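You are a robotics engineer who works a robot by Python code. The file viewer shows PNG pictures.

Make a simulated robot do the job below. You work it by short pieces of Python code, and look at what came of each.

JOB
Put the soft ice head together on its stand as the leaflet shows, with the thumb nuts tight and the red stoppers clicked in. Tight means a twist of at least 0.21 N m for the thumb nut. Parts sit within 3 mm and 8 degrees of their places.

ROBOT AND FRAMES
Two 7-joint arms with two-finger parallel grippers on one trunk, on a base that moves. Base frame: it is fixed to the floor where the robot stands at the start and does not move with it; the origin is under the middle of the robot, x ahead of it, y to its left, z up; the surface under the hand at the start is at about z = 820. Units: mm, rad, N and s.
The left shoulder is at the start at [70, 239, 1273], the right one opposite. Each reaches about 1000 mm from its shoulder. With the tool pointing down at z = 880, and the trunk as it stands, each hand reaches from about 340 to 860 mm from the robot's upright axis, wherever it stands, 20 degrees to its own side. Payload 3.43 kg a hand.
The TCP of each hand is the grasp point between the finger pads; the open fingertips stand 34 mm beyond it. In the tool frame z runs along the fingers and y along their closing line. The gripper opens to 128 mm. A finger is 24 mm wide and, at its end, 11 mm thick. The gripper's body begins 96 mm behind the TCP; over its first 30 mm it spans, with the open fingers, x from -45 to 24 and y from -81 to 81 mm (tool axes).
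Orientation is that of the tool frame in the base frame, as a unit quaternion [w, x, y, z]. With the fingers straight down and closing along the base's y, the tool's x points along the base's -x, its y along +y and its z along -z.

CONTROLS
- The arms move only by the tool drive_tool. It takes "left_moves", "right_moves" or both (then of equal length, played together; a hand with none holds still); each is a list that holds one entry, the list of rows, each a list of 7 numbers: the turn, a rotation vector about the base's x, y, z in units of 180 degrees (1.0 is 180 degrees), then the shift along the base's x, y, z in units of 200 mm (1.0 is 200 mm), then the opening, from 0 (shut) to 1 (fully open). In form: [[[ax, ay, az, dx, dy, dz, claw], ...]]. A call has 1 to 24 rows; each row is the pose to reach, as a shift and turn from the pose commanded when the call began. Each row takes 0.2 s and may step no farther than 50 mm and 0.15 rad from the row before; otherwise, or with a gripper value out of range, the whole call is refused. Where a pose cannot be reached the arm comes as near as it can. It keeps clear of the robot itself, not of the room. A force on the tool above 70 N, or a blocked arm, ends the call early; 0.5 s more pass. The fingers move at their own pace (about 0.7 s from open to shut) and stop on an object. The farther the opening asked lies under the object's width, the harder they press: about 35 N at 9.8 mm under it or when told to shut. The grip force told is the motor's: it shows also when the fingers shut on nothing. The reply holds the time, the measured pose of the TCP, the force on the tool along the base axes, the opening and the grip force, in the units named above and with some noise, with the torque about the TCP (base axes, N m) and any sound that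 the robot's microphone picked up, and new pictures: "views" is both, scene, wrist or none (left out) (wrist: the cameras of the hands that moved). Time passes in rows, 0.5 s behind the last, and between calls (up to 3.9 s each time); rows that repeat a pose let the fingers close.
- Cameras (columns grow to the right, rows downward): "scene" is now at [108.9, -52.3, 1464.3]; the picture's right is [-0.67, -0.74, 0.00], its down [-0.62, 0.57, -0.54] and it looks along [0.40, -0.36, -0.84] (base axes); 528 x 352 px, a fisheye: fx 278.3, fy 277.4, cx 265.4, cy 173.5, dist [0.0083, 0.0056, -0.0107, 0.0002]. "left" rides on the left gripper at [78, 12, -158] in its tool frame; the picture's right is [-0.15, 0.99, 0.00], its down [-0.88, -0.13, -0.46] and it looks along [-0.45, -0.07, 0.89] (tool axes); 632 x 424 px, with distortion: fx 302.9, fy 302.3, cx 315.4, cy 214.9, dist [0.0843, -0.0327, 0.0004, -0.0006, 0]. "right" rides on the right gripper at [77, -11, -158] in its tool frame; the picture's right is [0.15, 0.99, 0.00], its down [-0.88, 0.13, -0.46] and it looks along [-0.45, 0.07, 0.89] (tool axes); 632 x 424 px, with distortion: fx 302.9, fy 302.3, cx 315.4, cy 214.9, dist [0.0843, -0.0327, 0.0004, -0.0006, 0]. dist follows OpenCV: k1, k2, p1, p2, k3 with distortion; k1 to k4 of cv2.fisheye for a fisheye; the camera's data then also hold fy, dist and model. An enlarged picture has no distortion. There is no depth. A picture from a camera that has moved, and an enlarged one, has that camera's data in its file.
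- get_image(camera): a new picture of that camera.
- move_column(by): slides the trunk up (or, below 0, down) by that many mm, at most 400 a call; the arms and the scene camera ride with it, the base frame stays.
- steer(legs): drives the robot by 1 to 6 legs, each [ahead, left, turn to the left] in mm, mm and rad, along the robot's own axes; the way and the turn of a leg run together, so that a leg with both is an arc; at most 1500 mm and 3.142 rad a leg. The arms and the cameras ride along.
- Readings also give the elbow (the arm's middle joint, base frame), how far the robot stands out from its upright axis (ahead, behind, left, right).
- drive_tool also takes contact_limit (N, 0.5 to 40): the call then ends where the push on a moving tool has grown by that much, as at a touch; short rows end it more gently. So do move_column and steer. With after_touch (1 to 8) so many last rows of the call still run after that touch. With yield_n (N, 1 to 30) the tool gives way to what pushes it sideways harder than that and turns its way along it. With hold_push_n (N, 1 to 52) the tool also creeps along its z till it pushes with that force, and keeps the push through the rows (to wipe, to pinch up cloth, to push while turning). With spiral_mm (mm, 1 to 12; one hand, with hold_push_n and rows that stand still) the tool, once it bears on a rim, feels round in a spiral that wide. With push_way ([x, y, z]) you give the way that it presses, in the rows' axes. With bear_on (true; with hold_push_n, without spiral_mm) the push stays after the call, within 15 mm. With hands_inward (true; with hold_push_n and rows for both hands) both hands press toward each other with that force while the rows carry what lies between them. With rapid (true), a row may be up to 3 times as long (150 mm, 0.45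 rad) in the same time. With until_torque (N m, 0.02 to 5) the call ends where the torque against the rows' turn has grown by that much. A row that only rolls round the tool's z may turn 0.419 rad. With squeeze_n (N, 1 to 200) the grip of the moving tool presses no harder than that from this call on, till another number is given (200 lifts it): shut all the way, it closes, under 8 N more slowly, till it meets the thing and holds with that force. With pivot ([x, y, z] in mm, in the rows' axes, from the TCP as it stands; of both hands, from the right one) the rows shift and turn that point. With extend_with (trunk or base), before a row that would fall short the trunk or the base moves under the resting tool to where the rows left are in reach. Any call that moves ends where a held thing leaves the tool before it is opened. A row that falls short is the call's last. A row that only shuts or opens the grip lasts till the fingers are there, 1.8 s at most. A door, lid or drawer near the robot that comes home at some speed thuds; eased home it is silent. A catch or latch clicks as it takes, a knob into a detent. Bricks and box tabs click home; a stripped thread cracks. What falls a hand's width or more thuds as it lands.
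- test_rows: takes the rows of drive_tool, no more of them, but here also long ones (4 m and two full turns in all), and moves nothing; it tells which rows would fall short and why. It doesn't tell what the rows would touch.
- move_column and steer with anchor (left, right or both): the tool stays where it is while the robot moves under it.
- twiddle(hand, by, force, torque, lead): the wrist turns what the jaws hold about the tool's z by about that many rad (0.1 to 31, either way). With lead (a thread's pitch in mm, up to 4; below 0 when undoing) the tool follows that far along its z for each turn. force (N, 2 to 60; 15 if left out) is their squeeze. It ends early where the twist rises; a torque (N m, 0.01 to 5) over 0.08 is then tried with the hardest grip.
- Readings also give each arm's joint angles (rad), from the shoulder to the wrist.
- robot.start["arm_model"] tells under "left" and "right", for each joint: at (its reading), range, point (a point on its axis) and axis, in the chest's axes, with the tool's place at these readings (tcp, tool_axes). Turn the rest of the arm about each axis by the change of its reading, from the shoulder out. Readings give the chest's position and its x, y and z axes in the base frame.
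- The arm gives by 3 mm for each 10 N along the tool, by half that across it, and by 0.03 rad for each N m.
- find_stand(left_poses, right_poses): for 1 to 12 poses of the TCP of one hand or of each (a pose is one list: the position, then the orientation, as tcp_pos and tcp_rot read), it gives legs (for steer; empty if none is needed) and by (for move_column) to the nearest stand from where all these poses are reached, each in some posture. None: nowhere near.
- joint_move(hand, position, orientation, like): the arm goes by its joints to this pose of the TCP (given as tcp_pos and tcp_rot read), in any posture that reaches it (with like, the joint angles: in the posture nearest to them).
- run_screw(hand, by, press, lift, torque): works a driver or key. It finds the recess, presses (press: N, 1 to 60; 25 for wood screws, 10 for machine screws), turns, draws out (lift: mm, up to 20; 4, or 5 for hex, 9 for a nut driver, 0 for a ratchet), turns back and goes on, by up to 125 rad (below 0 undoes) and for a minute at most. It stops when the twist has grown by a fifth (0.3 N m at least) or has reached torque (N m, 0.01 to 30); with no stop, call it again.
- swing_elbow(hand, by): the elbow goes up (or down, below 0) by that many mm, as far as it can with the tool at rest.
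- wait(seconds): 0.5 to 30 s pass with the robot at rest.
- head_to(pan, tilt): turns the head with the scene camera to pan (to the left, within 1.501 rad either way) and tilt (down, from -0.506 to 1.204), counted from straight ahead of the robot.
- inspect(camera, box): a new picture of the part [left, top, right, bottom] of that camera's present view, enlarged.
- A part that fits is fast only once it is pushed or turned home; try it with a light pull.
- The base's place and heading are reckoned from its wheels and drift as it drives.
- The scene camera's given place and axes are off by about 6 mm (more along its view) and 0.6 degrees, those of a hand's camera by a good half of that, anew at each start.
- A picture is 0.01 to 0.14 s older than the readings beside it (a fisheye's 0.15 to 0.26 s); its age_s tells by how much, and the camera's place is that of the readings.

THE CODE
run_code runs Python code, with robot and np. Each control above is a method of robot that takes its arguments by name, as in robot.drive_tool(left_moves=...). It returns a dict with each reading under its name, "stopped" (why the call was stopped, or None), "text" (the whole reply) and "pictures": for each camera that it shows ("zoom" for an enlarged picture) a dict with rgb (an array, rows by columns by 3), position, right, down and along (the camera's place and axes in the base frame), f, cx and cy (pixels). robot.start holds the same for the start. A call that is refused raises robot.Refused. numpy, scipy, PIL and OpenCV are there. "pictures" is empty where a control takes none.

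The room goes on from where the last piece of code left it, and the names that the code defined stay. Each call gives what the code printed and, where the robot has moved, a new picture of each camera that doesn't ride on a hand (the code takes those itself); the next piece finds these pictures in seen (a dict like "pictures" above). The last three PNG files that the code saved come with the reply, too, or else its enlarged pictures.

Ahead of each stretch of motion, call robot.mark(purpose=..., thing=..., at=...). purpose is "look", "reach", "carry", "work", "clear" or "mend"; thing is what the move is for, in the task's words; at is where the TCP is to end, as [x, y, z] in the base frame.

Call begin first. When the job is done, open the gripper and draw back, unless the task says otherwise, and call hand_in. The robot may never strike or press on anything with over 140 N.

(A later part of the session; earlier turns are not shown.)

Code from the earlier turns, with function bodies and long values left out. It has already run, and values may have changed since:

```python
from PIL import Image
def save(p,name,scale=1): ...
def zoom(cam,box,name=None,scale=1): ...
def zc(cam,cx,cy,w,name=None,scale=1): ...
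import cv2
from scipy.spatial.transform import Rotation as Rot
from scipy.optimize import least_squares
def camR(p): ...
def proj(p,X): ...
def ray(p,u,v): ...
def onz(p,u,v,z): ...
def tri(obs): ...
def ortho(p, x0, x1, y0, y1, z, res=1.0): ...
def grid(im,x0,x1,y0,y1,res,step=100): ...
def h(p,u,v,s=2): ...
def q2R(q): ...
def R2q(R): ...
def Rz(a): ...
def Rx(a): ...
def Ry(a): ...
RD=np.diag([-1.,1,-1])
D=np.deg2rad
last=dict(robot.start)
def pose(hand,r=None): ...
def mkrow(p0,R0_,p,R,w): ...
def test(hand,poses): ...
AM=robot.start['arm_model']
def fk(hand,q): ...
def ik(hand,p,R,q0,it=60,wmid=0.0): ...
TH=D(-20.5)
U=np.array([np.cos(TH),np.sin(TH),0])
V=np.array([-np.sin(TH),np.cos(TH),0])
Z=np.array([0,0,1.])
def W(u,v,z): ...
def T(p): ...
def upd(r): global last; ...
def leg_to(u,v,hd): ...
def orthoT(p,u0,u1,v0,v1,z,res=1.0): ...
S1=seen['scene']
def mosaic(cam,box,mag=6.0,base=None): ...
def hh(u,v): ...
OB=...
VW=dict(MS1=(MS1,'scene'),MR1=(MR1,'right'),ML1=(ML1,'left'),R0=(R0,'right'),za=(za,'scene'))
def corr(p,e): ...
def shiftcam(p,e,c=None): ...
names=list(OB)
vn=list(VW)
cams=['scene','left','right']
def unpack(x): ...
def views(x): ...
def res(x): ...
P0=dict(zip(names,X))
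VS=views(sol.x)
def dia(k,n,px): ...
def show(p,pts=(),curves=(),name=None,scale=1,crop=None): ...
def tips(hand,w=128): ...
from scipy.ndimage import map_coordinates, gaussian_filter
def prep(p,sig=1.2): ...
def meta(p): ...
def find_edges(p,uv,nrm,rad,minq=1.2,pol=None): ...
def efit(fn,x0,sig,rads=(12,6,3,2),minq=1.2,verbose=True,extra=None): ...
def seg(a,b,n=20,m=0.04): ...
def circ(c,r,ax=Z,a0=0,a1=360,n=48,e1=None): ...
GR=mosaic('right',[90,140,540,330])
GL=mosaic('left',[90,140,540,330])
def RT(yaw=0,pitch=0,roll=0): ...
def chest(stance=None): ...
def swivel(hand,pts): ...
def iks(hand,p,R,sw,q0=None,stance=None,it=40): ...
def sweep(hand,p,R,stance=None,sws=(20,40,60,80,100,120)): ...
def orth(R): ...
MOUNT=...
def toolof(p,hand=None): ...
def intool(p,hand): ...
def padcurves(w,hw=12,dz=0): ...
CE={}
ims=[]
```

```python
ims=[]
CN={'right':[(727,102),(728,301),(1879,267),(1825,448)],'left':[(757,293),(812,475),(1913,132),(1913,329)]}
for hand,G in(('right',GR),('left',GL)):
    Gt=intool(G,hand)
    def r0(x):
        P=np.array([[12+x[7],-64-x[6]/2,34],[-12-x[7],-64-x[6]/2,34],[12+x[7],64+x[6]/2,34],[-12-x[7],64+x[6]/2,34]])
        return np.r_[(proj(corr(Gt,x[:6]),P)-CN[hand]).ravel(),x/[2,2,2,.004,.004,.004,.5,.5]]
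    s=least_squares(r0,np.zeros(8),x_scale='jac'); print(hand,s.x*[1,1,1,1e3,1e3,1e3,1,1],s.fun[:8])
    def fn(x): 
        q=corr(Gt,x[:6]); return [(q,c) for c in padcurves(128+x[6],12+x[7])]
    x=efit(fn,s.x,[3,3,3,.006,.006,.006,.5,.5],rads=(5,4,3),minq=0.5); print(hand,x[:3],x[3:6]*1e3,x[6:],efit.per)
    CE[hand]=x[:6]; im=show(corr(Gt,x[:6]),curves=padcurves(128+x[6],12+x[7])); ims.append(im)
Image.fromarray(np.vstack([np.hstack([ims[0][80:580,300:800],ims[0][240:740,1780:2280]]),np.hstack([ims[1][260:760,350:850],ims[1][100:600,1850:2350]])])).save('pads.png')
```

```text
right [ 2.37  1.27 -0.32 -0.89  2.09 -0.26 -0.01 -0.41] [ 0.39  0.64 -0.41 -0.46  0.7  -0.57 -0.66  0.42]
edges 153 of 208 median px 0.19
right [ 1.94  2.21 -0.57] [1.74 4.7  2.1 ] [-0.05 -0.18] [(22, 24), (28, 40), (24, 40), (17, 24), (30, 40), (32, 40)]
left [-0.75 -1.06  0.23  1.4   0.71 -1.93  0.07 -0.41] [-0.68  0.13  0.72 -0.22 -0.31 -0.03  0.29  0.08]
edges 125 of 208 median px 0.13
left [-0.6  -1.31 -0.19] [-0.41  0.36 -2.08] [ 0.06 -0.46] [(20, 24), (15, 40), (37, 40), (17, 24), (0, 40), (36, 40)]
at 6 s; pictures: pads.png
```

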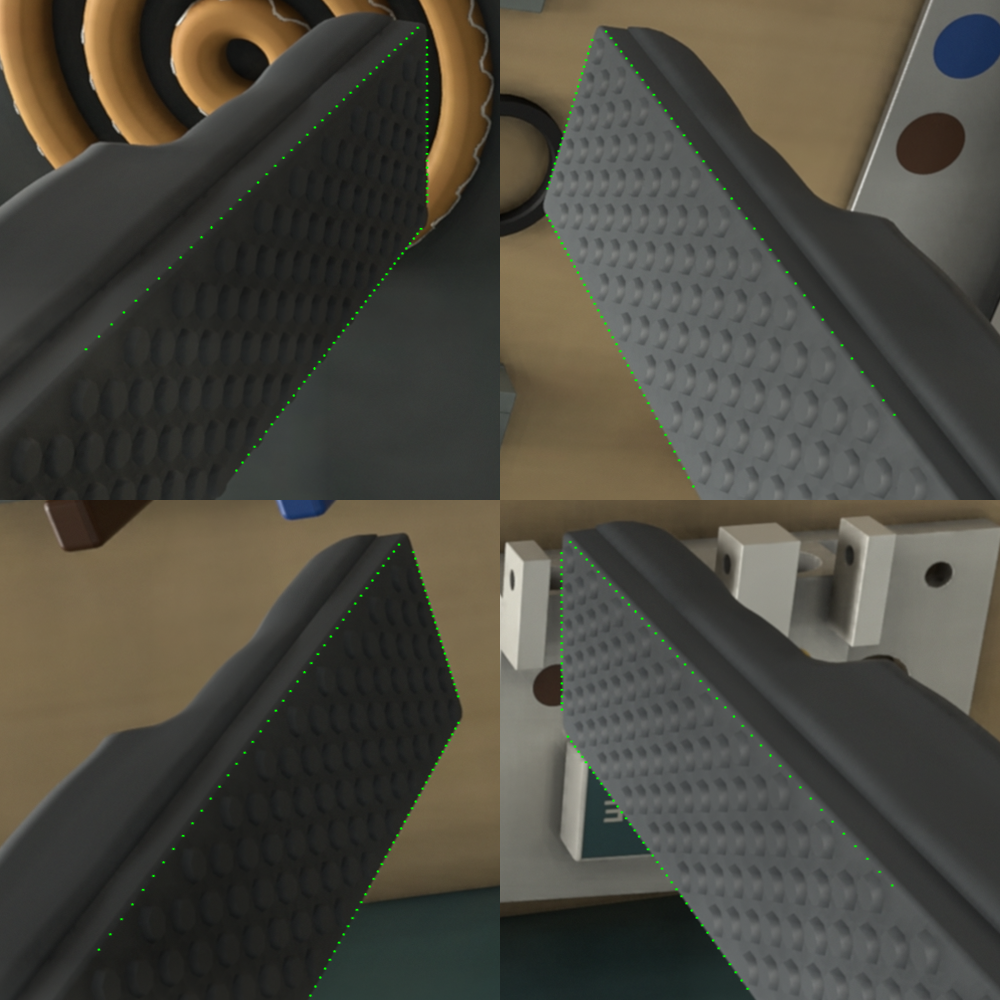

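```python
from scipy.spatial.transform import Slerp
LOG=[]; PAIRS={'left':[],'right':[]}
def brief(r,hand):
    hs=[hand] if isinstance(hand,str) else hand
    keys=set(r)-{'text','pictures','stopped'}
    std=[k for k in keys if k.startswith(('left_','right_')) or k in('time_s','trunk travel left (down, up)','robot x, y, heading','stands out','chest position','chest axes','head pan, tilt')]
    for hnd in hs:
        p,R=pose(hnd,r); print(hnd,'t=%.1f'%r['time_s'],'tcp',T(p).round(1),'F',T(r[hnd+'_ft_force']).round(1),'M',T(r[hnd+'_ft_torque']),'w',r[hnd+'_gripper_width'],'g',r[hnd+'_grasp_force'],'q',np.array(r[hnd+'_joint angles']),'elbow',T(r[hnd+'_elbow']).round())
    ex={k:r[k] for k in keys if k not in std}
    if r.get('stopped') or ex: print('  STOPPED:',r.get('stopped'),ex)
    LOG.append({k:v for k,v in r.items() if k!='pictures'})
def now(hand):
    """tool pose from the hand camera's place (it reads without noise)"""
    p=robot.get_image(camera=hand)['pictures'][hand]; p['cam']=hand; now.pic=p
    return toolof(p,hand)
WID={'left':128.,'right':128.}
def path(p0,R0_,w0,wps,v=230.,om=0.68,tau=0.5,n=None):
    """wps: (p,R,w[,speed]); returns poses every 0.2 s along a rounded path"""
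    ps=[np.array(p0,float)]; Rs=[R0_]; ws=[w0]; ts=[0.]
    for wp in wps:
        p=np.array(wp[0],float); R=Rs[-1] if wp[1] is None else wp[1]; w=ws[-1] if wp[2] is None else wp[2]; vv=wp[3] if len(wp)>3 else v
        dt=max(np.linalg.norm(p-ps[-1])/vv,Rot.from_matrix(R@Rs[-1].T).magnitude()/om,1e-3)
        ps.append(p); Rs.append(R); ws.append(w); ts.append(ts[-1]+dt)
    Tt=ts[-1]+tau; n=n or max(1,int(np.ceil(Tt/0.2-1e-6))); sl=Slerp(ts,Rot.from_matrix(np.array(Rs))); ps=np.array(ps); out=[]
    for k in range(1,n+1):
        tt=np.clip(Tt*k/n-np.linspace(0,tau,11),0,ts[-1])
        out.append((np.array([np.interp(tt,ts,ps[:,i]).mean() for i in range(3)]),sl(tt).mean().as_matrix(),np.interp(tt,ts,ws).mean()))
    return out
def play(hand,p0,R0_,ps,quiet=False,**kw):
    for i in range(0,len(ps),24):
        ch=ps[i:i+24]; rows=[mkrow(p0,R0_,*x) for x in ch]
        r=upd(robot.drive_tool(**{hand+'_moves':[rows]},**kw)); p0,R0_,WID[hand]=ch[-1]
        if r['stopped']: break
    if not quiet or r['stopped']: brief(r,hand)
    return r
def check(hand,p0,R0_,ps):
    st=max(1,int(np.ceil(len(ps)/23))); sub=ps[st-1::st]+([ps[-1]] if len(ps)%st else [])
    return robot.test_rows(**{hand+'_moves':[[mkrow(p0,R0_,*x) for x in sub]]})['text']
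def go(hand,wps,v=230.,om=0.68,tau=0.5,hold=0,dry=False,chk=True,**kw):
    p0,R0_=now(hand); ps=path(p0,R0_,WID[hand],wps,v,om,tau); ps+= [ps[-1]]*hold
    if chk or dry:
        t=check(hand,p0,R0_,ps)
        if dry: print(len(ps),'rows:',t); return ps
        if 'every row' not in t: print('NOT MOVED:',t); raise RuntimeError('out of reach')
    return play(hand,p0,R0_,ps,**kw)
def mark(purpose,thing,at): robot.mark(purpose=purpose,thing=thing,at=[round(float(x),1) for x in at])
# clearance of the arm and hand from the leaflet board and the back wall
LEAF=[W(439,-204,822),W(582,-184,1095),W(514,226,1105),W(378,220,822)]
def quad(Q,n=40):
    a,b=np.meshgrid(np.linspace(0,1,n),np.linspace(0,1,n)); a=a.ravel()[:,None]; b=b.ravel()[:,None]
    return (Q[0]*(1-a)+Q[1]*a)*(1-b)+(Q[3]*(1-a)+Q[2]*a)*b
LP=quad(LEAF,70)
def boxd(P,p,R,lo,hi):
    L=(P-p)@R; return np.linalg.norm(np.maximum(np.maximum(np.array(lo)-L,L-np.array(hi)),0),axis=1).min()
def capd(P,a,b,r):
    d=b-a; t=np.clip((P-a)@d/(d@d),0,1); return np.linalg.norm(P-a-t[:,None]*d,axis=1).min()-r
def handclear(p,R,w=60,P=None):
    P=LP if P is None else P
    return dict(fing=boxd(P,p,R,[-12,-w/2-20,-96],[12,w/2+20,34]),body=boxd(P,p,R,[-45,-81,-160],[30,81,-96]),cam=boxd(P,p,R,[20,-35,-195],[105,35,-135]),wrist=capd(P,p-R[:,2]*160,p-R[:,2]*236,55))
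def armclear(pts,P=None):
    P=LP if P is None else P
    return dict(upper=capd(P,pts[1],pts[3],70),fore=capd(P,pts[3],pts[5],60))
print('wall top',[T(onz(S1,264,26,z)) for z in (1150,1200,1250)])
mark('reach','far ring',W(640,40,1290))
r=upd(robot.move_column(by=80))
r=go('left',[(W(640,40,1290),RT(0),90)])
pj=W(380,-520,1040); q,e,m,pts=iks('right',pj,RT(0),D(88)); print(q,e,m.min(),T(pts[3]))
print(last['right_joint angles'],T(last['right_tcp_pos']))
c,Rc=chest(); q0=np.array(last['right_joint angles'])
for s in np.linspace(0,1,9):
    p,R,pts,_=fk('right',q0+(q-q0)*s); print(T(Rc@p+c).round(),T(Rc@pts[3]+c).round())
```

```text
wall top [array([ 939.54, -426.49, 1150.  ]), array([ 842.62, -412.28, 1200.  ]), array([ 745.7 , -398.08, 1250.  ])]
left t=11.7 tcp [ 640.    39.5 1290.4] F [-0.4 -0.5 -0.4] M [-0.01 -0.    0.  ] w 90.3 g 0.0 q [ 1.7   0.88 -1.56  1.66  1.66 -1.67  0.79] elbow [ 374.  256. 1491.]
  STOPPED: None {"left joints allow a turn about the tool's z of": [3.665, -2.269]}
[ 1.01  0.91 -1.52  2.4   1.05 -1.55  1.49] 2.9611409317260463e-05 0.110000722808683 [ 323.14 -852.56 1298.8 ]
[0.628, 1.559, -0.091, 2.224, -1.23, 1.997, -2.41] [ 360.71 -785.73 1376.2 ]
[ 355. -782. 1376.] [ 110. -961. 1463.]
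[ 375. -643. 1358.] [ 134. -959. 1433.]
[ 391. -533. 1400.] [ 159. -952. 1404.]
[ 436. -476. 1453.] [ 186. -943. 1379.]
[ 511. -457. 1455.] [ 213. -930. 1356.]
[ 576. -451. 1378.] [ 241. -914. 1336.]
[ 580. -447. 1243.] [ 269. -896. 1320.]
[ 503. -464. 1110.] [ 297. -875. 1308.]
[ 380. -520. 1040.] [ 323. -853. 1299.]
at 12 s; pictures: scene
```

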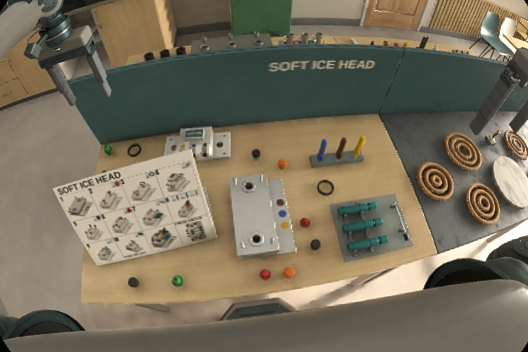

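```python
pj=W(305,-405,985); q,e,m,pts=iks('right',pj,RT(0),D(88)); print(q,e,m.min(),T(pts[3]))
mark('reach','orange plug',W(292,-402,867))
try:
    r=upd(robot.joint_move(hand='right',position=[float(x) for x in pj],orientation=R2q(RT(0)),like=[float(x) for x in q])); brief(r,'right')
    tp,tR=now('right'); print(T(tp),Rot.from_matrix(tR@RT(0).T).as_rotvec()*1e3); save(now.pic,'r.png',1.5)
except robot.Refused as ex: print('refused',ex)
```

```text
[ 0.93  0.56 -1.75  2.41  0.83 -1.64  1.87] 5.880657343229041e-05 0.10437666428309145 [ 381.45 -734.43 1220.48]
right t=19.2 tcp [ 305.5 -404.4  984.1] F [-0.5 -0.3 -0.4] M [ 0.   -0.03 -0.01] w 127.9 g 0.0 q [ 0.91  0.56 -1.74  2.41  0.81 -1.66  1.87] elbow [ 377. -735. 1217.]
[ 305.29 -405.13  984.09] [ 1.06 -1.46  0.36]
at 19 s; pictures: scene, r.png
```

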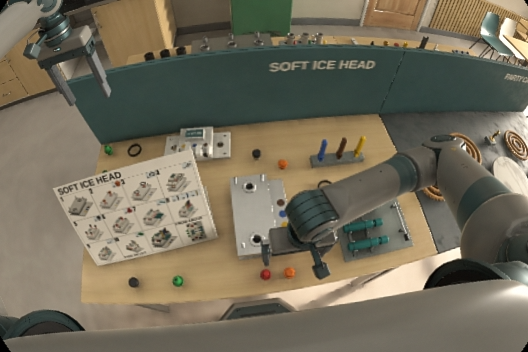

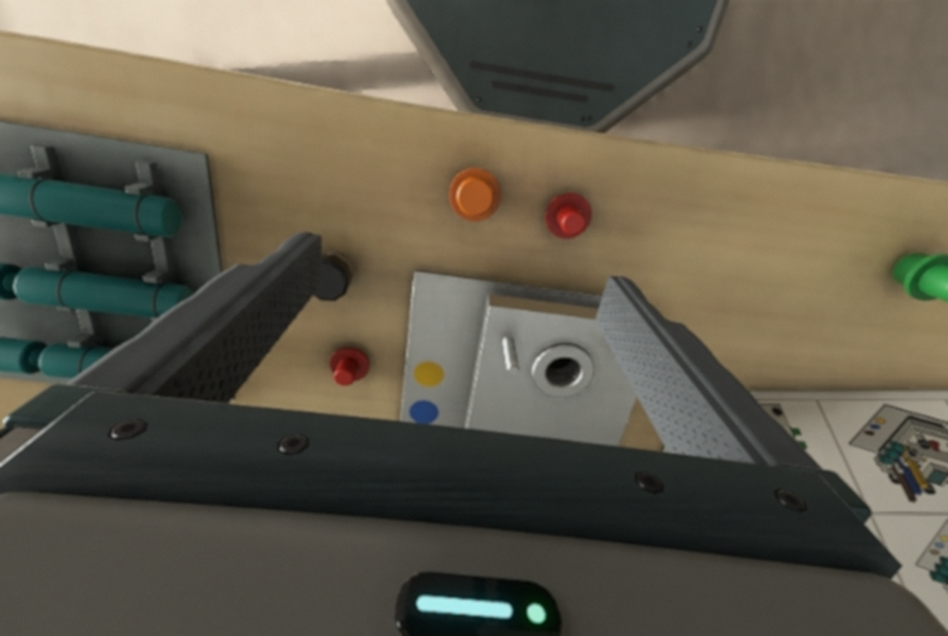

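```python
MR2=mosaic('right',[205,100,425,295]); save(MR2,'m.png'); print(MR2['rgb'].shape)
ML2=robot.get_image(camera='left')['pictures']['left']; save(ML2,'l.png',1.5)
```

```text
(1172, 1319, 3)
at 19 s; pictures: m.png, l.png
```

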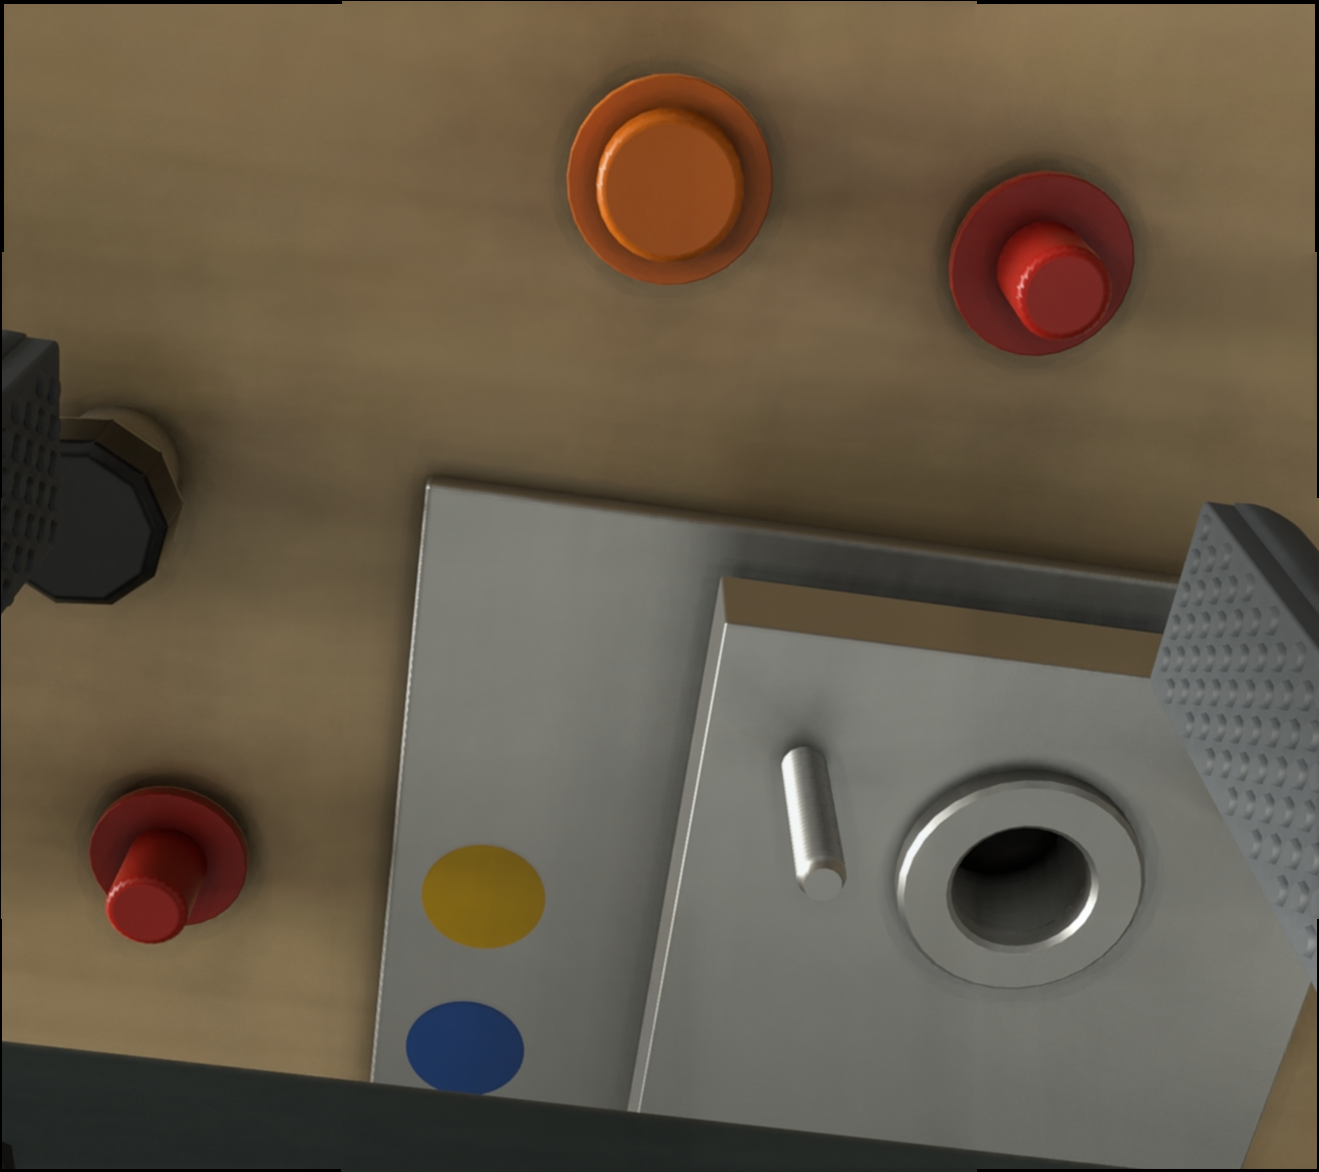

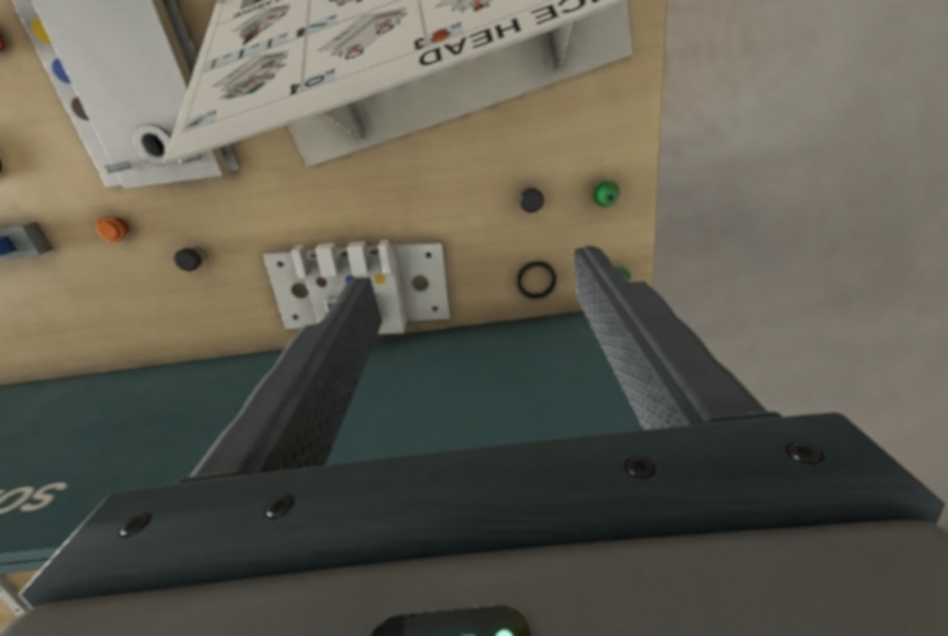

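```python
for n,uv in dict(yel=(483.5,896),blu=(465,1047.5),hN=(1023,889.5),cNR=(726,624),bNR=(428,486),sNR=(823,883),red1=(148,911),red1f=(169,857),red2=(1062,294),red2f=(1042,263),plN=(670.5,187),plNf=(670,178.5)).items(): OB[n]['MR2']=uv
VW['MR2']=(MR2,'right')
PADP=np.array([[11.6,-64,34],[-11.6,-64,34],[11.6,64,34],[-11.6,64,34]])
GT={'right':intool(meta(GR),'right'),'left':intool(meta(GL),'left')}
def bundle(vsig=(.5,.5,.5,.0012,.0012,.0012),pr=True):
    global names,vn,P0,VS
    names=[n for n in OB if len(OB[n])>1]; vn=list(VW)
    X0=np.array([tri([(VW[k][0],*uv) for k,uv in OB[n].items()])[0] for n in names])
    def res(x):
        ce,dr,ve,X=unpack(x); vs=views(x); o=[]
        for k in vn:
            idx=[i for i,n in enumerate(names) if k in OB[n]]
            o.append(((proj(vs[k],X[idx])-np.array([OB[names[i]][k] for i in idx]))/(0.5 if k=='R0' else 1.0)).ravel())
        for hand in('left','right'): o.append((proj(corr(GT[hand],ce[cams.index(hand)]),PADP)-CN[hand]).ravel()/2)
        o.append((ce/np.array([[4,4,6,.007,.007,.007],[2,2,3,.004,.004,.004],[2,2,3,.004,.004,.004]])).ravel())
        o.append(dr/[5,5,.01]); o.append((ve/vsig).ravel())
        return np.concatenate(o)
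    sol=least_squares(res,np.r_[np.zeros(21+6*len(vn)),X0.ravel()],loss='soft_l1',x_scale='jac')
    ce,dr,ve,X=unpack(sol.x); P0=dict(zip(names,X)); VS=views(sol.x)
    print('rms',np.sqrt(np.mean(sol.fun**2))); print(ce*[1,1,1,1e3,1e3,1e3]); print(dr*[1,1,1e3]); print(dict(zip(vn,ve*[1,1,1,1e3,1e3,1e3])))
    if pr: print('; '.join('%s %s'%(n,T(P0[n]).round(1)) for n in names))
    return ce
ce=bundle()
CE={'scene':ce[0],'left':ce[1],'right':ce[2]}
print('plug flange',dia('MR2','plNf',206)*1,'knob',dia('MR2','plN',146),'hole',dia('MR2','hN',150),'boss',dia('MR2','hN',247),'red',dia('MR2','red2f',185),dia('MR2','red2',99),'stud',dia('MR2','sNR',47))
```

```text
rms 0.6067800842383513
[[ -1.9    1.92   9.12 -10.13   4.11  -7.93]
 [ -1.33  -1.31   0.38   0.24   3.34  -2.02]
 [  1.61   1.56  -0.4    0.33   5.27   2.15]]
[-3.7   1.14  3.44]
{'MS1': array([-0.09,  0.12, -0.15,  0.52,  0.58, -0.41]), 'MR1': array([ 0.07, -0.08,  0.19,  0.07, -0.07, -0.62]), 'ML1': array([-0.04,  0.08, -0.21,  0.23, -0.02,  0.48]), 'R0': array([-0.11,  0.13,  0.45,  0.33,  0.19, -0.26]), 'za': array([ 0.08, -0.12,  0.1 , -0.68, -0.16,  0.5 ]), 'MR2': array([ 0.09, -0.13, -0.34,  0.02, -0.25,  0.03])}
yel [ 444.1 -417.8  822.7]; blu [ 483.9 -417.6  822.9]; brn [ 523.9 -417.3  823.1]; hN [ 395.7 -323.3  872.2]; hF [ 570.9 -322.8  872.4]; cNL [ 354.2 -263.8  867.2]; cNR [ 354.4 -382.9  867.2]; cFL [ 612.6 -262.9  868. ]; cFR [ 613.4 -382.2  865.9]; bNR [ 355.5 -437.6  820.8]; bFR [ 613.1 -436.5  822.4]; sNL [ 378.1 -281.6  905.8]; sNR [ 378.5 -365.3  905.5]; sFL [ 588.  -281.1  905.8]; sFR [ 588.4 -364.6  904.6]; red1 [ 442.3 -482.5  844.2]; red1f [ 442.1 -482.4  825.2]; red2 [ 297.  -335.4  845.9]; red2f [ 297.1 -334.6  824.6]; plN [ 290.  -401.8  842.4]; plNf [ 289.7 -401.9  837. ]; plF [ 663.3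 -447.8  843.6]; plFf [ 663.8 -448.   835.5]; nutN [ 359.8 -494.9  849.7]; nutF [ 713.7 -363.2  851.6]
plug flange 33.94311988386319 knob 23.68069269188088 hole 26.53162114456877 boss 43.68873615138991 red 32.437543352733975 16.32621296326494 stud 7.270741111984028
at 19 s; pictures: none, as the robot has not moved
```

```python
def cal(p): 
    q=corr(p,CE[p['cam']]); q['raw']={k:p[k] for k in('position','right','down','along','cam')}; return q
def look(cam,pts,margin=12,mag=6.0):
    p=robot.get_image(camera=cam)['pictures'][cam]; p['cam']=cam
    uv=proj(cal(p),np.array(pts).reshape(-1,3)); lo=uv.min(0)-margin; hi=uv.max(0)+margin
    m=mosaic(cam,[lo[0],lo[1],hi[0],hi[1]],mag); return cal(m)
def toolp(m): return toolof(m['raw'])
def cube(c,r,dz=None):
    dz=r if dz is None else dz
    return [np.array(c)+a*r*U+b*r*V+k*dz*Z for a in(-1,1) for b in(-1,1) for k in(-1,1)]
pl=P0['plN'].copy()
mark('reach','orange plug',[pl[0],pl[1],871.5])
r=go('right',[([pl[0],pl[1],930],RT(0),34),([pl[0],pl[1],884],RT(0),32,120)])
m3=look('right',cube(pl,22,10)); tp,tR=toolp(m3); print(T(tp),Rot.from_matrix(tR@RT(0).T).as_rotvec()*1e3)
PAIRS['right'].append((pose('right'),(tp,tR)))
w=r['right_gripper_width']
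show(m3,curves=[circ(P0['plNf'],17),circ(pl,10.5)]+[tp+c@tR.T for c in padcurves(w,11.6)],name='m.png',scale=1.5);
```

```text
right t=20.8 tcp [ 288.6 -400.3  886.1] F [-0.7  0.2 -0.4] M [ 0.   -0.01 -0.02] w 32.9 g 0.1 q [ 0.78  0.55 -1.83  2.21  0.62 -1.5   1.79] elbow [ 339. -731. 1175.]
  STOPPED: None {"right joints allow a turn about the tool's z of": [2.793, -5.411]}
[ 288.47 -401.28  886.4 ] [1.24 4.99 1.28]
at 21 s; pictures: scene, m.png
```

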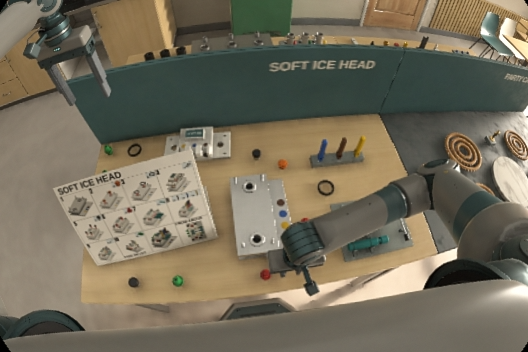

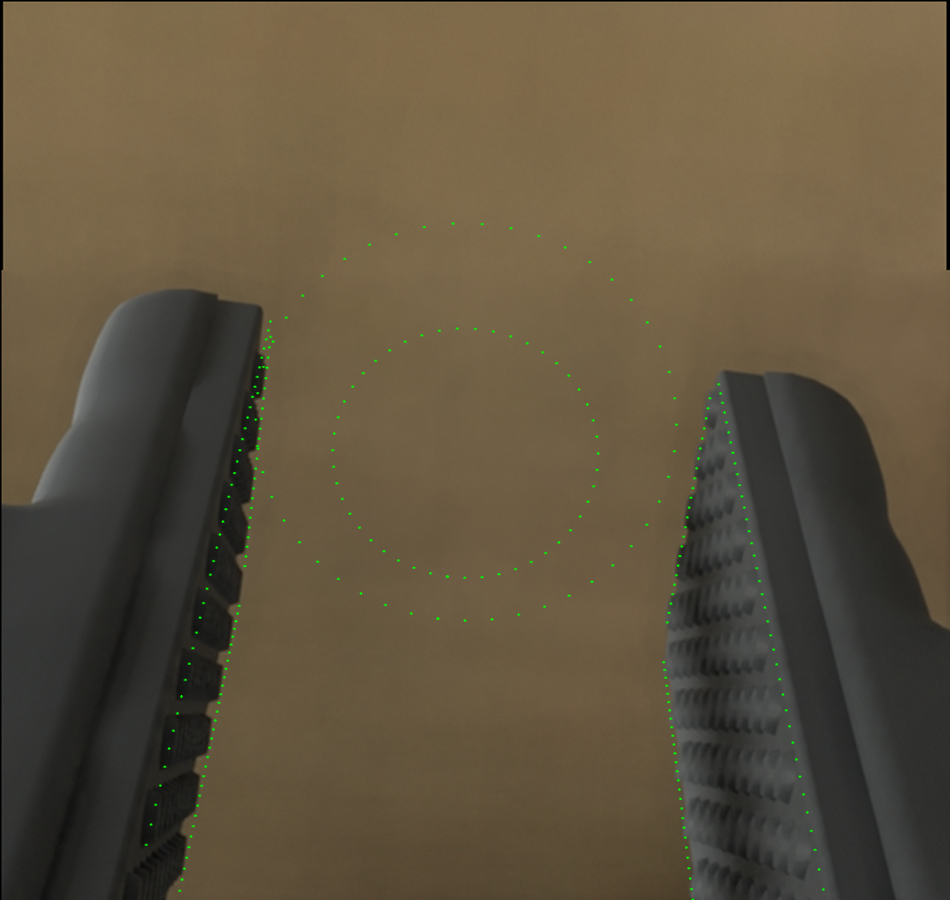

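```python
p=robot.get_image(camera='right')['pictures']['right']; save(p,'r.png',1.5)
zc('scene',290,265,90,'s.png',1.5); print(r['text'])
```

```text
time_s: 20.8
left_tcp_pos: [614.7, -185.0, 1289.0]
left_tcp_rot: [-0.003, 0.177, 0.984, 0.0]
left_ft_force: [0.6, -0.2, -0.2]
left_ft_torque: [0.0, 0.0, 0.01]
left_gripper_width: 90.3
left_grasp_force: 0.2
left_joint angles: [1.7, 0.885, -1.559, 1.663, 1.665, -1.672, 0.789]
left_elbow: [437.7, 107.4, 1489.5]
right_tcp_pos: [130.1, -476.0, 886.1]
right_tcp_rot: [-0.003, 0.177, 0.984, -0.001]
right_ft_force: [-0.6, 0.4, -0.4]
right_ft_torque: [0.0, -0.01, -0.02]
right_gripper_width: 32.9
right_grasp_force: 0.1
right_joint angles: [0.775, 0.55, -1.833, 2.21, 0.623, -1.503, 1.791]
right_elbow: [61.2, -803.6, 1174.7]
right joints allow a turn about the tool's z of: [2.793, -5.411]
trunk travel left (down, up): [-932.0, 8.0]
robot x, y, heading: [-94.9, -277.4, -0.358]
stands out: [684.0, 299.0, 626.0, 510.0]
chest position: [-87.4, -281.8, 1452.5]
chest axes: [[0.9361, -0.3516, -0.0036], [0.3516, 0.9362, -0.0008], [0.0036, -0.0006, 1.0]]
head pan, tilt: [-0.15, 0.998]
at 21 s; pictures: r.png, s.png
```

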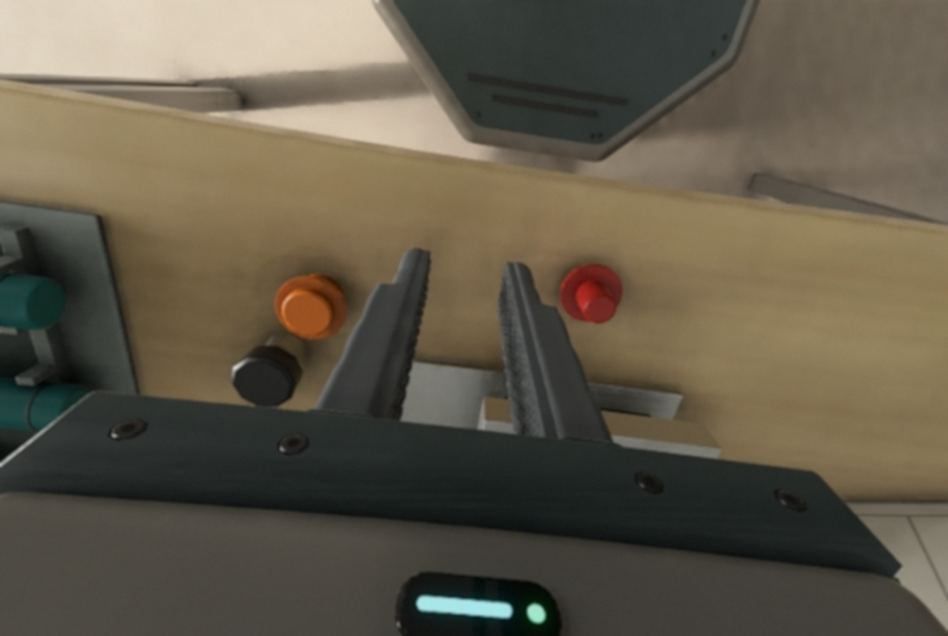

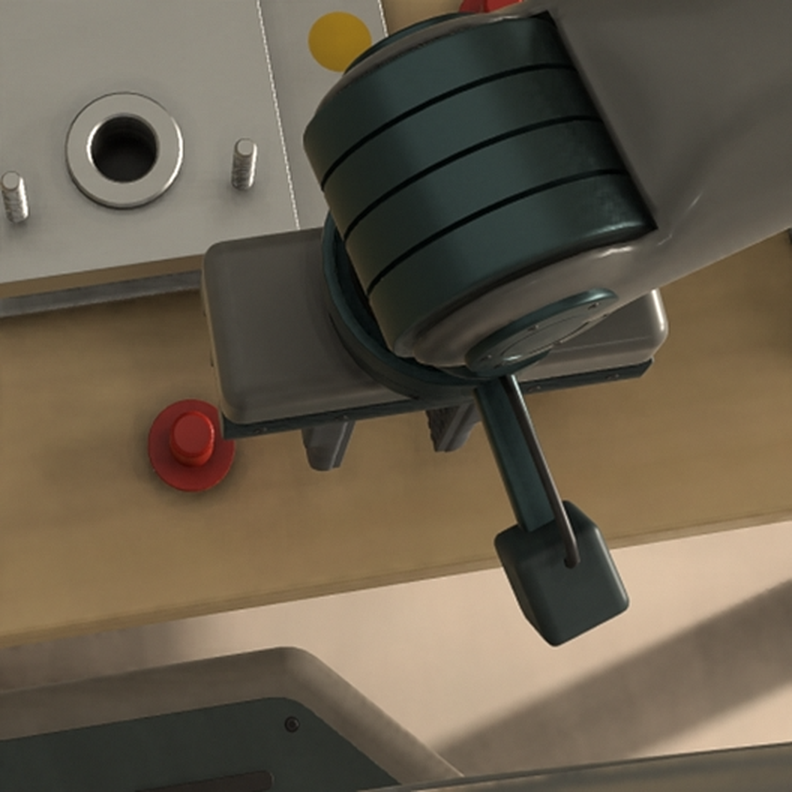

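```python
m4=cal(mosaic('right',[145,150,490,310]))
print('stopper flange',T(tri([(VS['MR2'],1042,263),(cal({**p,'cam':'right'}),591/1.5-.17,293/1.5-.17)])[0]))
pc=cal({**p,'cam':'right'})
print('plug flange',T(onz(pc,311/1.5-.17,306/1.5-.17,837)))
pf=onz(pc,311/1.5-.17,306/1.5-.17,837)
show(m4,curves=[circ(pf,17),circ(P0['red2f'],16.2),circ(P0['red2'],8),circ(P0['nutN'],15)],pts=[P0['cNR'],P0['cNL']],name='m.png',scale=0.65);
```

```text
stopper flange [ 296.68 -334.41  825.24]
plug flange [ 319.41 -475.09  837.  ]
at 21 s; pictures: m.png
```

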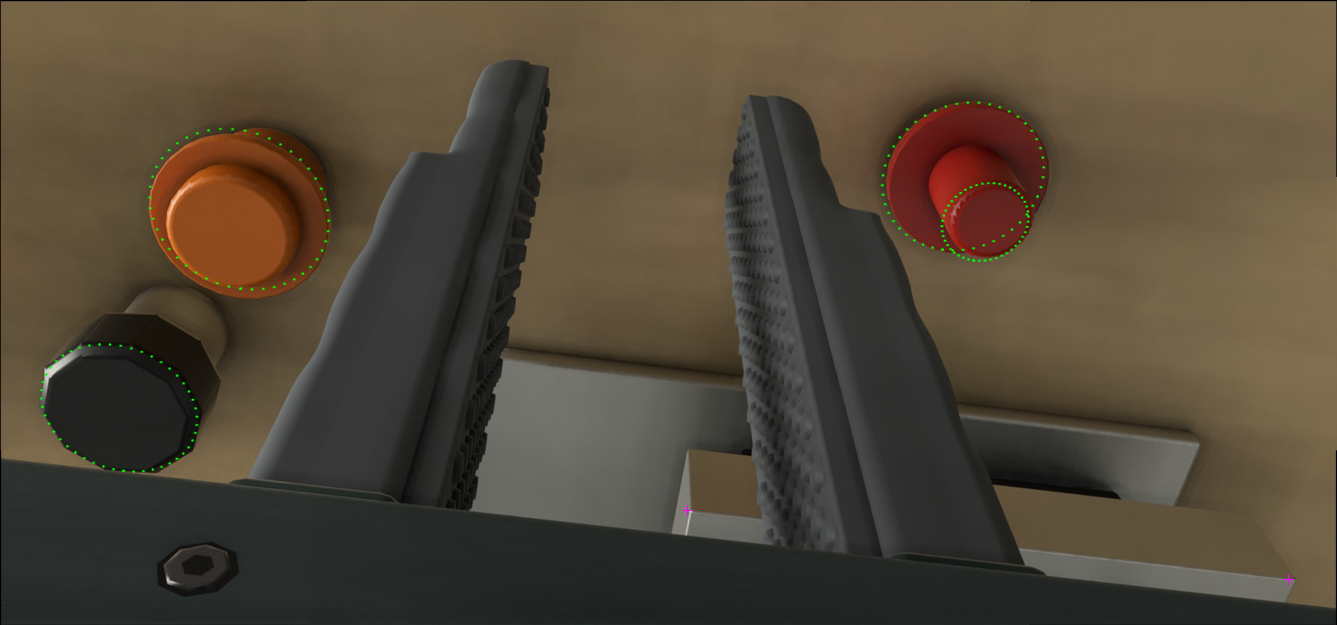

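```python
def fitdisc(m,c0,r,pol=None,zs=0.0,rs=0.3,arcs=((0,360),),rads=(14,7,3,2),minq=1.2):
    prep(m)
    def fn(x): return [(m,circ(c0+x[0]*U+x[1]*V+x[2]*Z,r+x[3],a0=a,a1=b,n=max(6,int((b-a)/6))),pol) for a,b in arcs]
    x=efit(fn,[0,0,0,0],[4,4,zs,rs],rads=rads,minq=minq); return c0+x[0]*U+x[1]*V+x[2]*Z,r+x[3]
c,rr=fitdisc(m4,pf+U,17); print(T(c),rr)
c2,rr2=fitdisc(cal(MR2),P0['plNf'],17); print(T(c2),rr2)
pl=c.copy(); tp,tR=now('right')
mark('mend','orange plug',[pl[0],pl[1],871.5])
r=go('right',[(tp*0.7+0.3*np.array([pl[0],pl[1],0])*[1,1,0]+[0,0,0.3*tp[2]+10],RT(0),33,120),([pl[0],pl[1],893],RT(0),33,150),([pl[0],pl[1],882],RT(0),32,60)],tau=0.4)
m3=look('right',cube(pl,22,10)); tp,tR=toolp(m3); print(T(tp),Rot.from_matrix(tR@RT(0).T).as_rotvec()*1e3)
PAIRS['right'].append((pose('right'),(tp,tR)))
c,rr=fitdisc(m3,pl,17,arcs=((-50,50),(130,230))); print(T(c),rr)
w=r['right_gripper_width']
show(m3,curves=[circ(c,rr),circ(c+5.5*Z,10.5)]+[tp+k@tR.T for k in padcurves(w,11.6)],name='m.png',scale=1.3);
```

```text
edges 17 of 60 median px 0.34
[ 321.06 -474.96  837.  ] 17.53098800407823
edges 34 of 60 median px 0.23
[ 290.14 -401.84  837.01] 17.04540745476616
right t=22.5 tcp [ 323.  -474.8  880. ] F [-0.2  1.   0.5] M [-0.01  0.03  0.02] w 32.9 g 0.1 q [ 0.83  0.73 -1.84  2.2   0.64 -1.35  1.65] elbow [ 322. -797. 1215.]
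  STOPPED: None {"right joints allow a turn about the tool's z of": [2.967, -5.236]}
[ 322.   -474.81  879.64] [-4.34 -0.91  2.06]
edges 21 of 32 median px 0.18
[ 320.86 -474.93  837.  ] 17.295219428542865
at 22 s; pictures: scene, m.png
```

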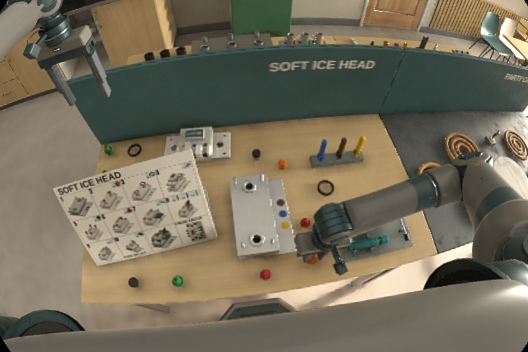

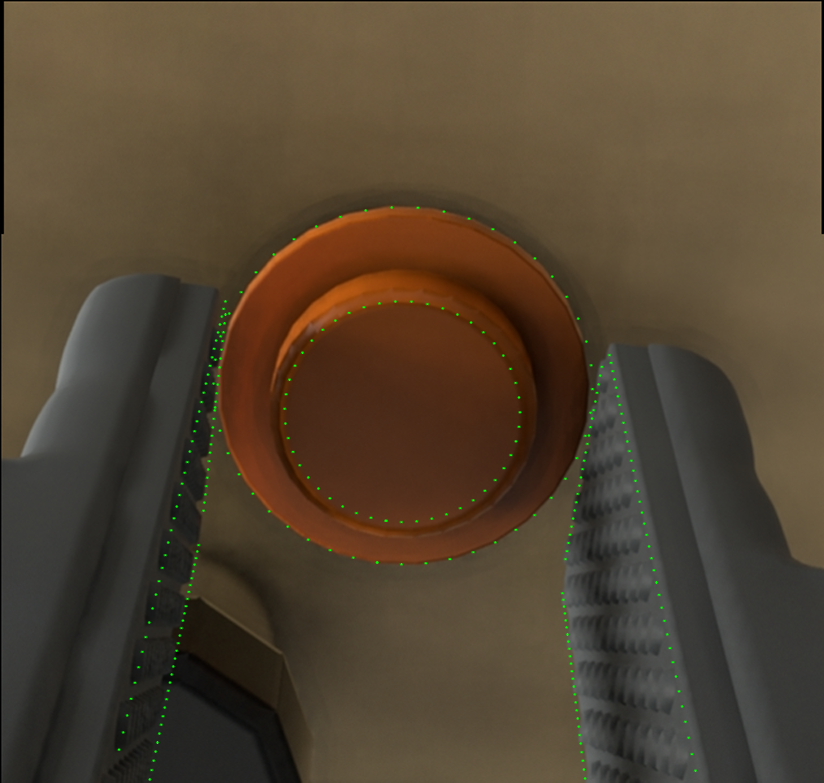

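```python
tp2,tR2=now('right'); print('settled',T(tp2),Rot.from_matrix(tR2@RT(0).T).as_rotvec()*1e3)
_b=brief
def brief(r,hand):
    r=dict(r); [r.pop(k) for k in list(r) if 'joints allow' in k]; _b(r,hand)
pl=c-0.4*(-U)
mark('reach','orange plug',[pl[0],pl[1],871.5])
p0,R0_=tp2,tR2
ps=[(np.array([pl[0],pl[1],z]),RT(0),28) for z in (879,878,876,874,872.5,871,869.5,868.5)]
r=play('right',p0,R0_,ps,contact_limit=2.5)
tp,tR=now('right'); print(T(tp),Rot.from_matrix(tR@RT(0).T).as_rotvec()*1e3)
```

```text
settled [ 322.   -474.81  879.64] [-4.34 -0.91  2.06]
right t=24.3 tcp [ 321.5 -474.8  874.7] F [-0.1  0.9 -0.1] M [-0.01  0.05  0.  ] w 27.7 g 0.2 q [ 0.82  0.74 -1.84  2.18  0.64 -1.34  1.65] elbow [ 320. -800. 1212.]
  STOPPED: stopped in row 7 (right hand): the force on the tool changed by as much as was asked; the commanded pose now lies on the row's line, as far along as the tool got {'stopped in row 7 (right hand)': "the force on the tool changed by as much as was asked; the commanded pose now lies on the row's line, as far along as the tool got"}
[ 321.23 -475.37  874.36] [ 0.81 -4.95 -6.6 ]
at 24 s; pictures: scene
```

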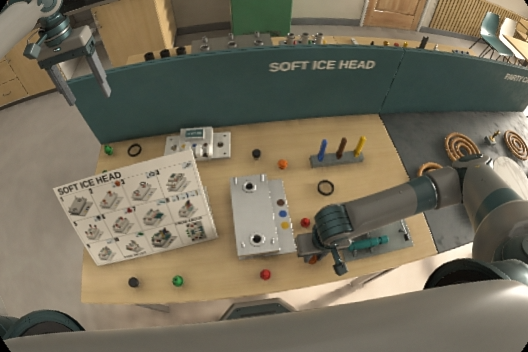

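```python
m5=look('right',cube(pl,22,10)); tp,tR=toolp(m5); print(T(tp))
c5,rr=fitdisc(m5,pl,17,arcs=((-50,50),(130,230))); print(T(c5),rr)
def grip(hand,w,n=1,**kw):
    p0=np.zeros(3); return play(hand,p0,np.eye(3),[(p0,np.eye(3),w)]*n,**kw)
def nudge(hand,d,n=2,hold=0,dR=None,w=None,**kw):
    p0=np.zeros(3); d=np.array(d,float); w=WID[hand] if w is None else w; dR=np.zeros(3) if dR is None else np.array(dR)
    ps=[(d*k/n,Rot.from_rotvec(dR*k/n).as_matrix(),w) for k in range(1,n+1)]
    return play(hand,p0,np.eye(3),ps+[ps[-1]]*hold,**kw)
show(m5,curves=[circ(c5,rr)],name='m.png');
```

```text
[ 321.23 -475.37  874.36]
edges 20 of 32 median px 0.37
[ 320.39 -475.04  837.  ] 17.34690001795381
at 24 s; pictures: m.png
```

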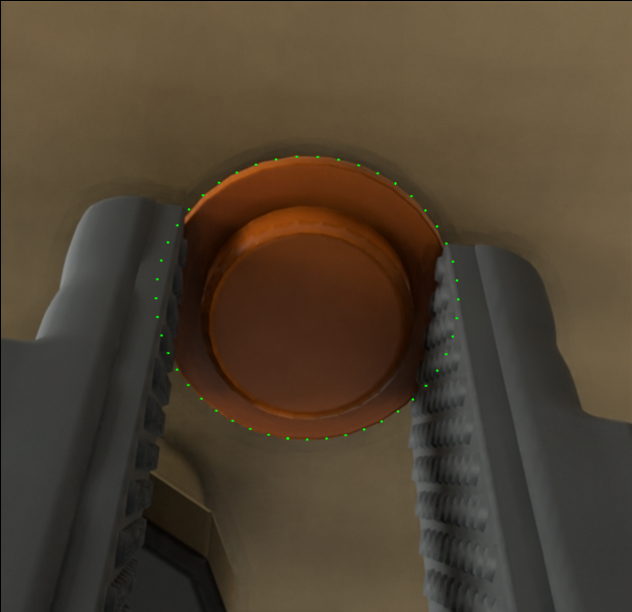

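```python
r=grip('right',8)
tp,tR=now('right'); zg=tp[2]; hN=P0['hN'].copy()
mark('carry','orange plug',[hN[0],hN[1],911.6])
r=go('right',[(tp+[0,0,95],RT(0),8),([hN[0],hN[1],985],RT(0),8),([hN[0],hN[1],940],RT(0),8,110)])
m6=look('right',cube(hN,26,3)+[P0['sNL'],P0['sNR'],P0['sNR']-40*Z-10*U,P0['sNL']-40*Z-10*U]+cube(hN+30*Z,18,3)); tp,tR=toolp(m6); print(T(tp),Rot.from_matrix(tR@RT(0).T).as_rotvec()*1e3)
PAIRS['right'].append((pose('right'),(tp,tR)))
show(m6,curves=[circ(hN,21.8),circ(hN,13.2),circ(tp+tR@[0,0,zg-837],17)],pts=[P0['sNL'],P0['sNR']],name='m.png');
```

```text
right t=24.8 tcp [ 321.3 -474.8  874.7] F [-0.1  0.4  1.5] M [0.01 0.   0.03] w 22.4 g 35.2 q [ 0.82  0.74 -1.84  2.18  0.64 -1.34  1.65] elbow [ 317. -796. 1218.]
right t=27.4 tcp [ 395.3 -322.2  941. ] F [-0.1  0.7 -0.7] M [ 0.02 -0.02 -0.06] w 22.4 g 35.5 q [ 0.95  0.37 -1.7   2.03  0.9  -1.53  1.71] elbow [ 412. -660. 1212.]
[ 394.41 -321.72  939.23] [ 2.63 -2.22  3.95]
at 27 s; pictures: scene, m.png
```

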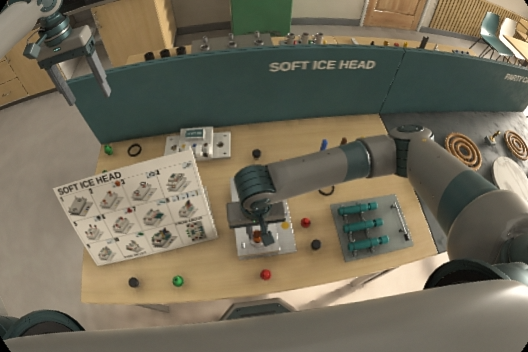

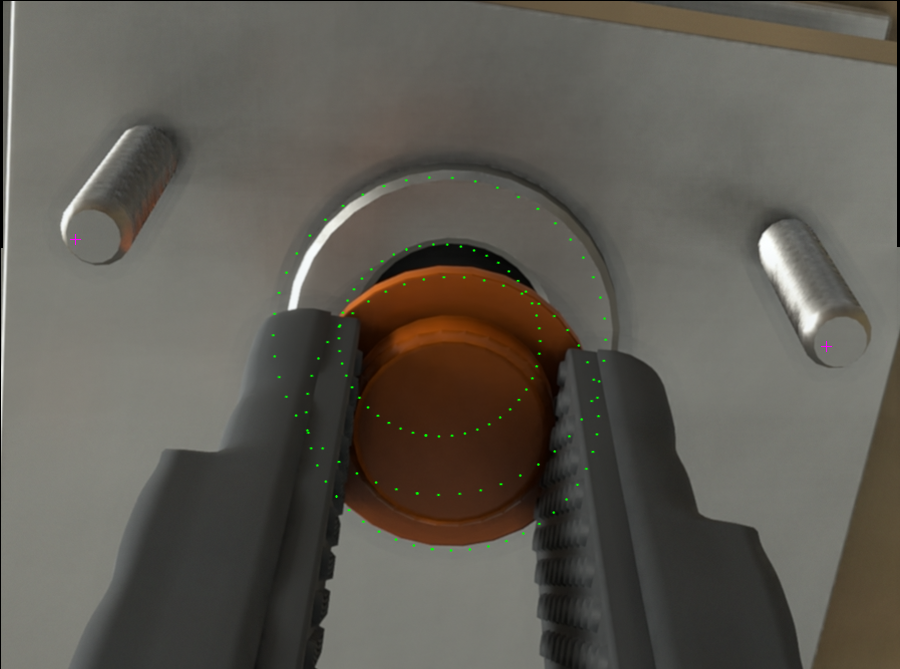

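```python
def lower(hand,p0,R0_,target,R=None,first=None,step=4.0,fine=2.0,finelen=6,**kw):
    """straight feed to target; the sideways correction is done in the first rows"""
    R=R0_ if R is None else R; target=np.array(target,float); start=np.array(first if first is not None else [target[0],target[1],p0[2]-2],float)
    L=np.linalg.norm(target-start); ds=[0.]
    while ds[-1]<L-1e-6: ds.append(min(L,ds[-1]+(fine if L-ds[-1]<=finelen+step/2 else step)))
    ps=[(start+(target-start)*d/max(L,1e-9),R,WID[hand]) for d in ds]
    return play(hand,p0,R0_,ps,**kw)
tp,tR=now('right'); print(T(tp))
r=lower('right',tp,tR,tp*[1,1,0]+W(1.3,-0.2,909),contact_limit=7)
tp,tR=now('right'); print(T(tp),Rot.from_matrix(tR@RT(0).T).as_rotvec()*1e3)
m7=look('right',cube(hN,26,3)); show(m7,name='m.png');
```

```text
[ 394.41 -321.72  939.23]
right t=29.6 tcp [ 396.4 -323.2  911.9] F [-2.   1.5  3.8] M [0.03 0.03 0.04] w 22.4 g 35.1 q [ 0.93  0.37 -1.73  1.97  0.86 -1.47  1.68] elbow [ 408. -660. 1201.]
[ 395.97 -322.19  911.18] [ 2.66 -0.31  4.05]
at 30 s; pictures: scene, m.png
```

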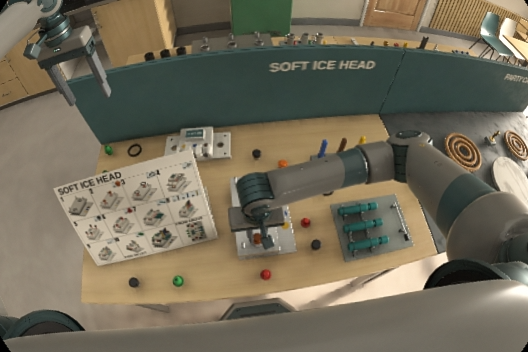

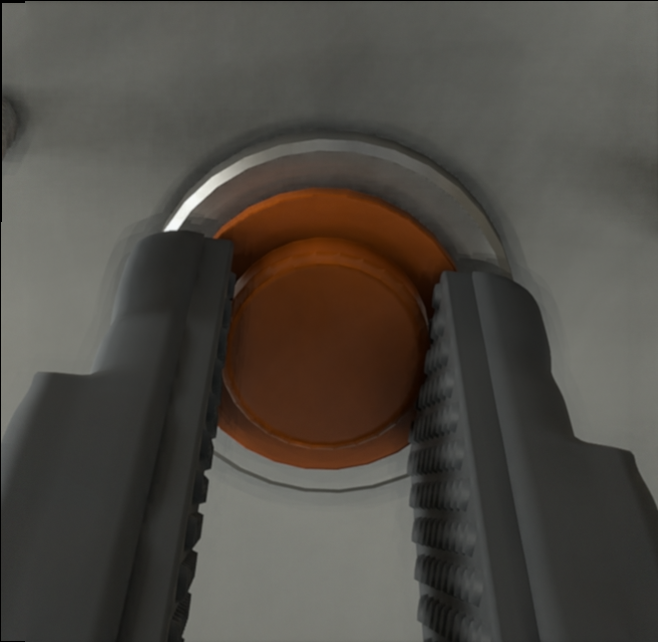

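```python
HN=tp+tR@[0,0,39]-0.7*U
mark('clear','orange plug',tp+[0,0,60])
r=grip('right',32,quiet=True)
pl=P0['plFf'].copy(); pl[2]=837
mark('reach','second orange plug',[pl[0],pl[1],874])
r=go('right',[(tp+[0,0,62],RT(0),32),([pl[0],pl[1],965],RT(0),32),([pl[0],pl[1],886],RT(0),32,150)])
m3=look('right',cube(pl,22,10)); tp,tR=toolp(m3); print(T(tp),Rot.from_matrix(tR@RT(0).T).as_rotvec()*1e3)
PAIRS['right'].append((pose('right'),(tp,tR)))
c,rr=fitdisc(m3,pl,17.3,arcs=((-50,50),(130,230)),rads=(24,12,5,3)); print(T(c),rr)
show(m3,curves=[circ(c,rr),circ(c+5.5*Z,10.5)],name='m.png');
```

```text
right t=33.7 tcp [ 665.1 -448.2  882.6] F [ 0.7  0.8 -0.4] M [-0.03 -0.    0.  ] w 32.1 g 0.1 q [ 1.05  0.39 -1.57  1.18  1.18 -1.22  0.86] elbow [ 434. -665. 1251.]
[ 664.78 -447.77  881.68] [ 3.49 -0.46  2.75]
edges 23 of 32 median px 0.32
[ 663.47 -447.11  837.  ] 17.235185001562552
at 34 s; pictures: scene, m.png
```

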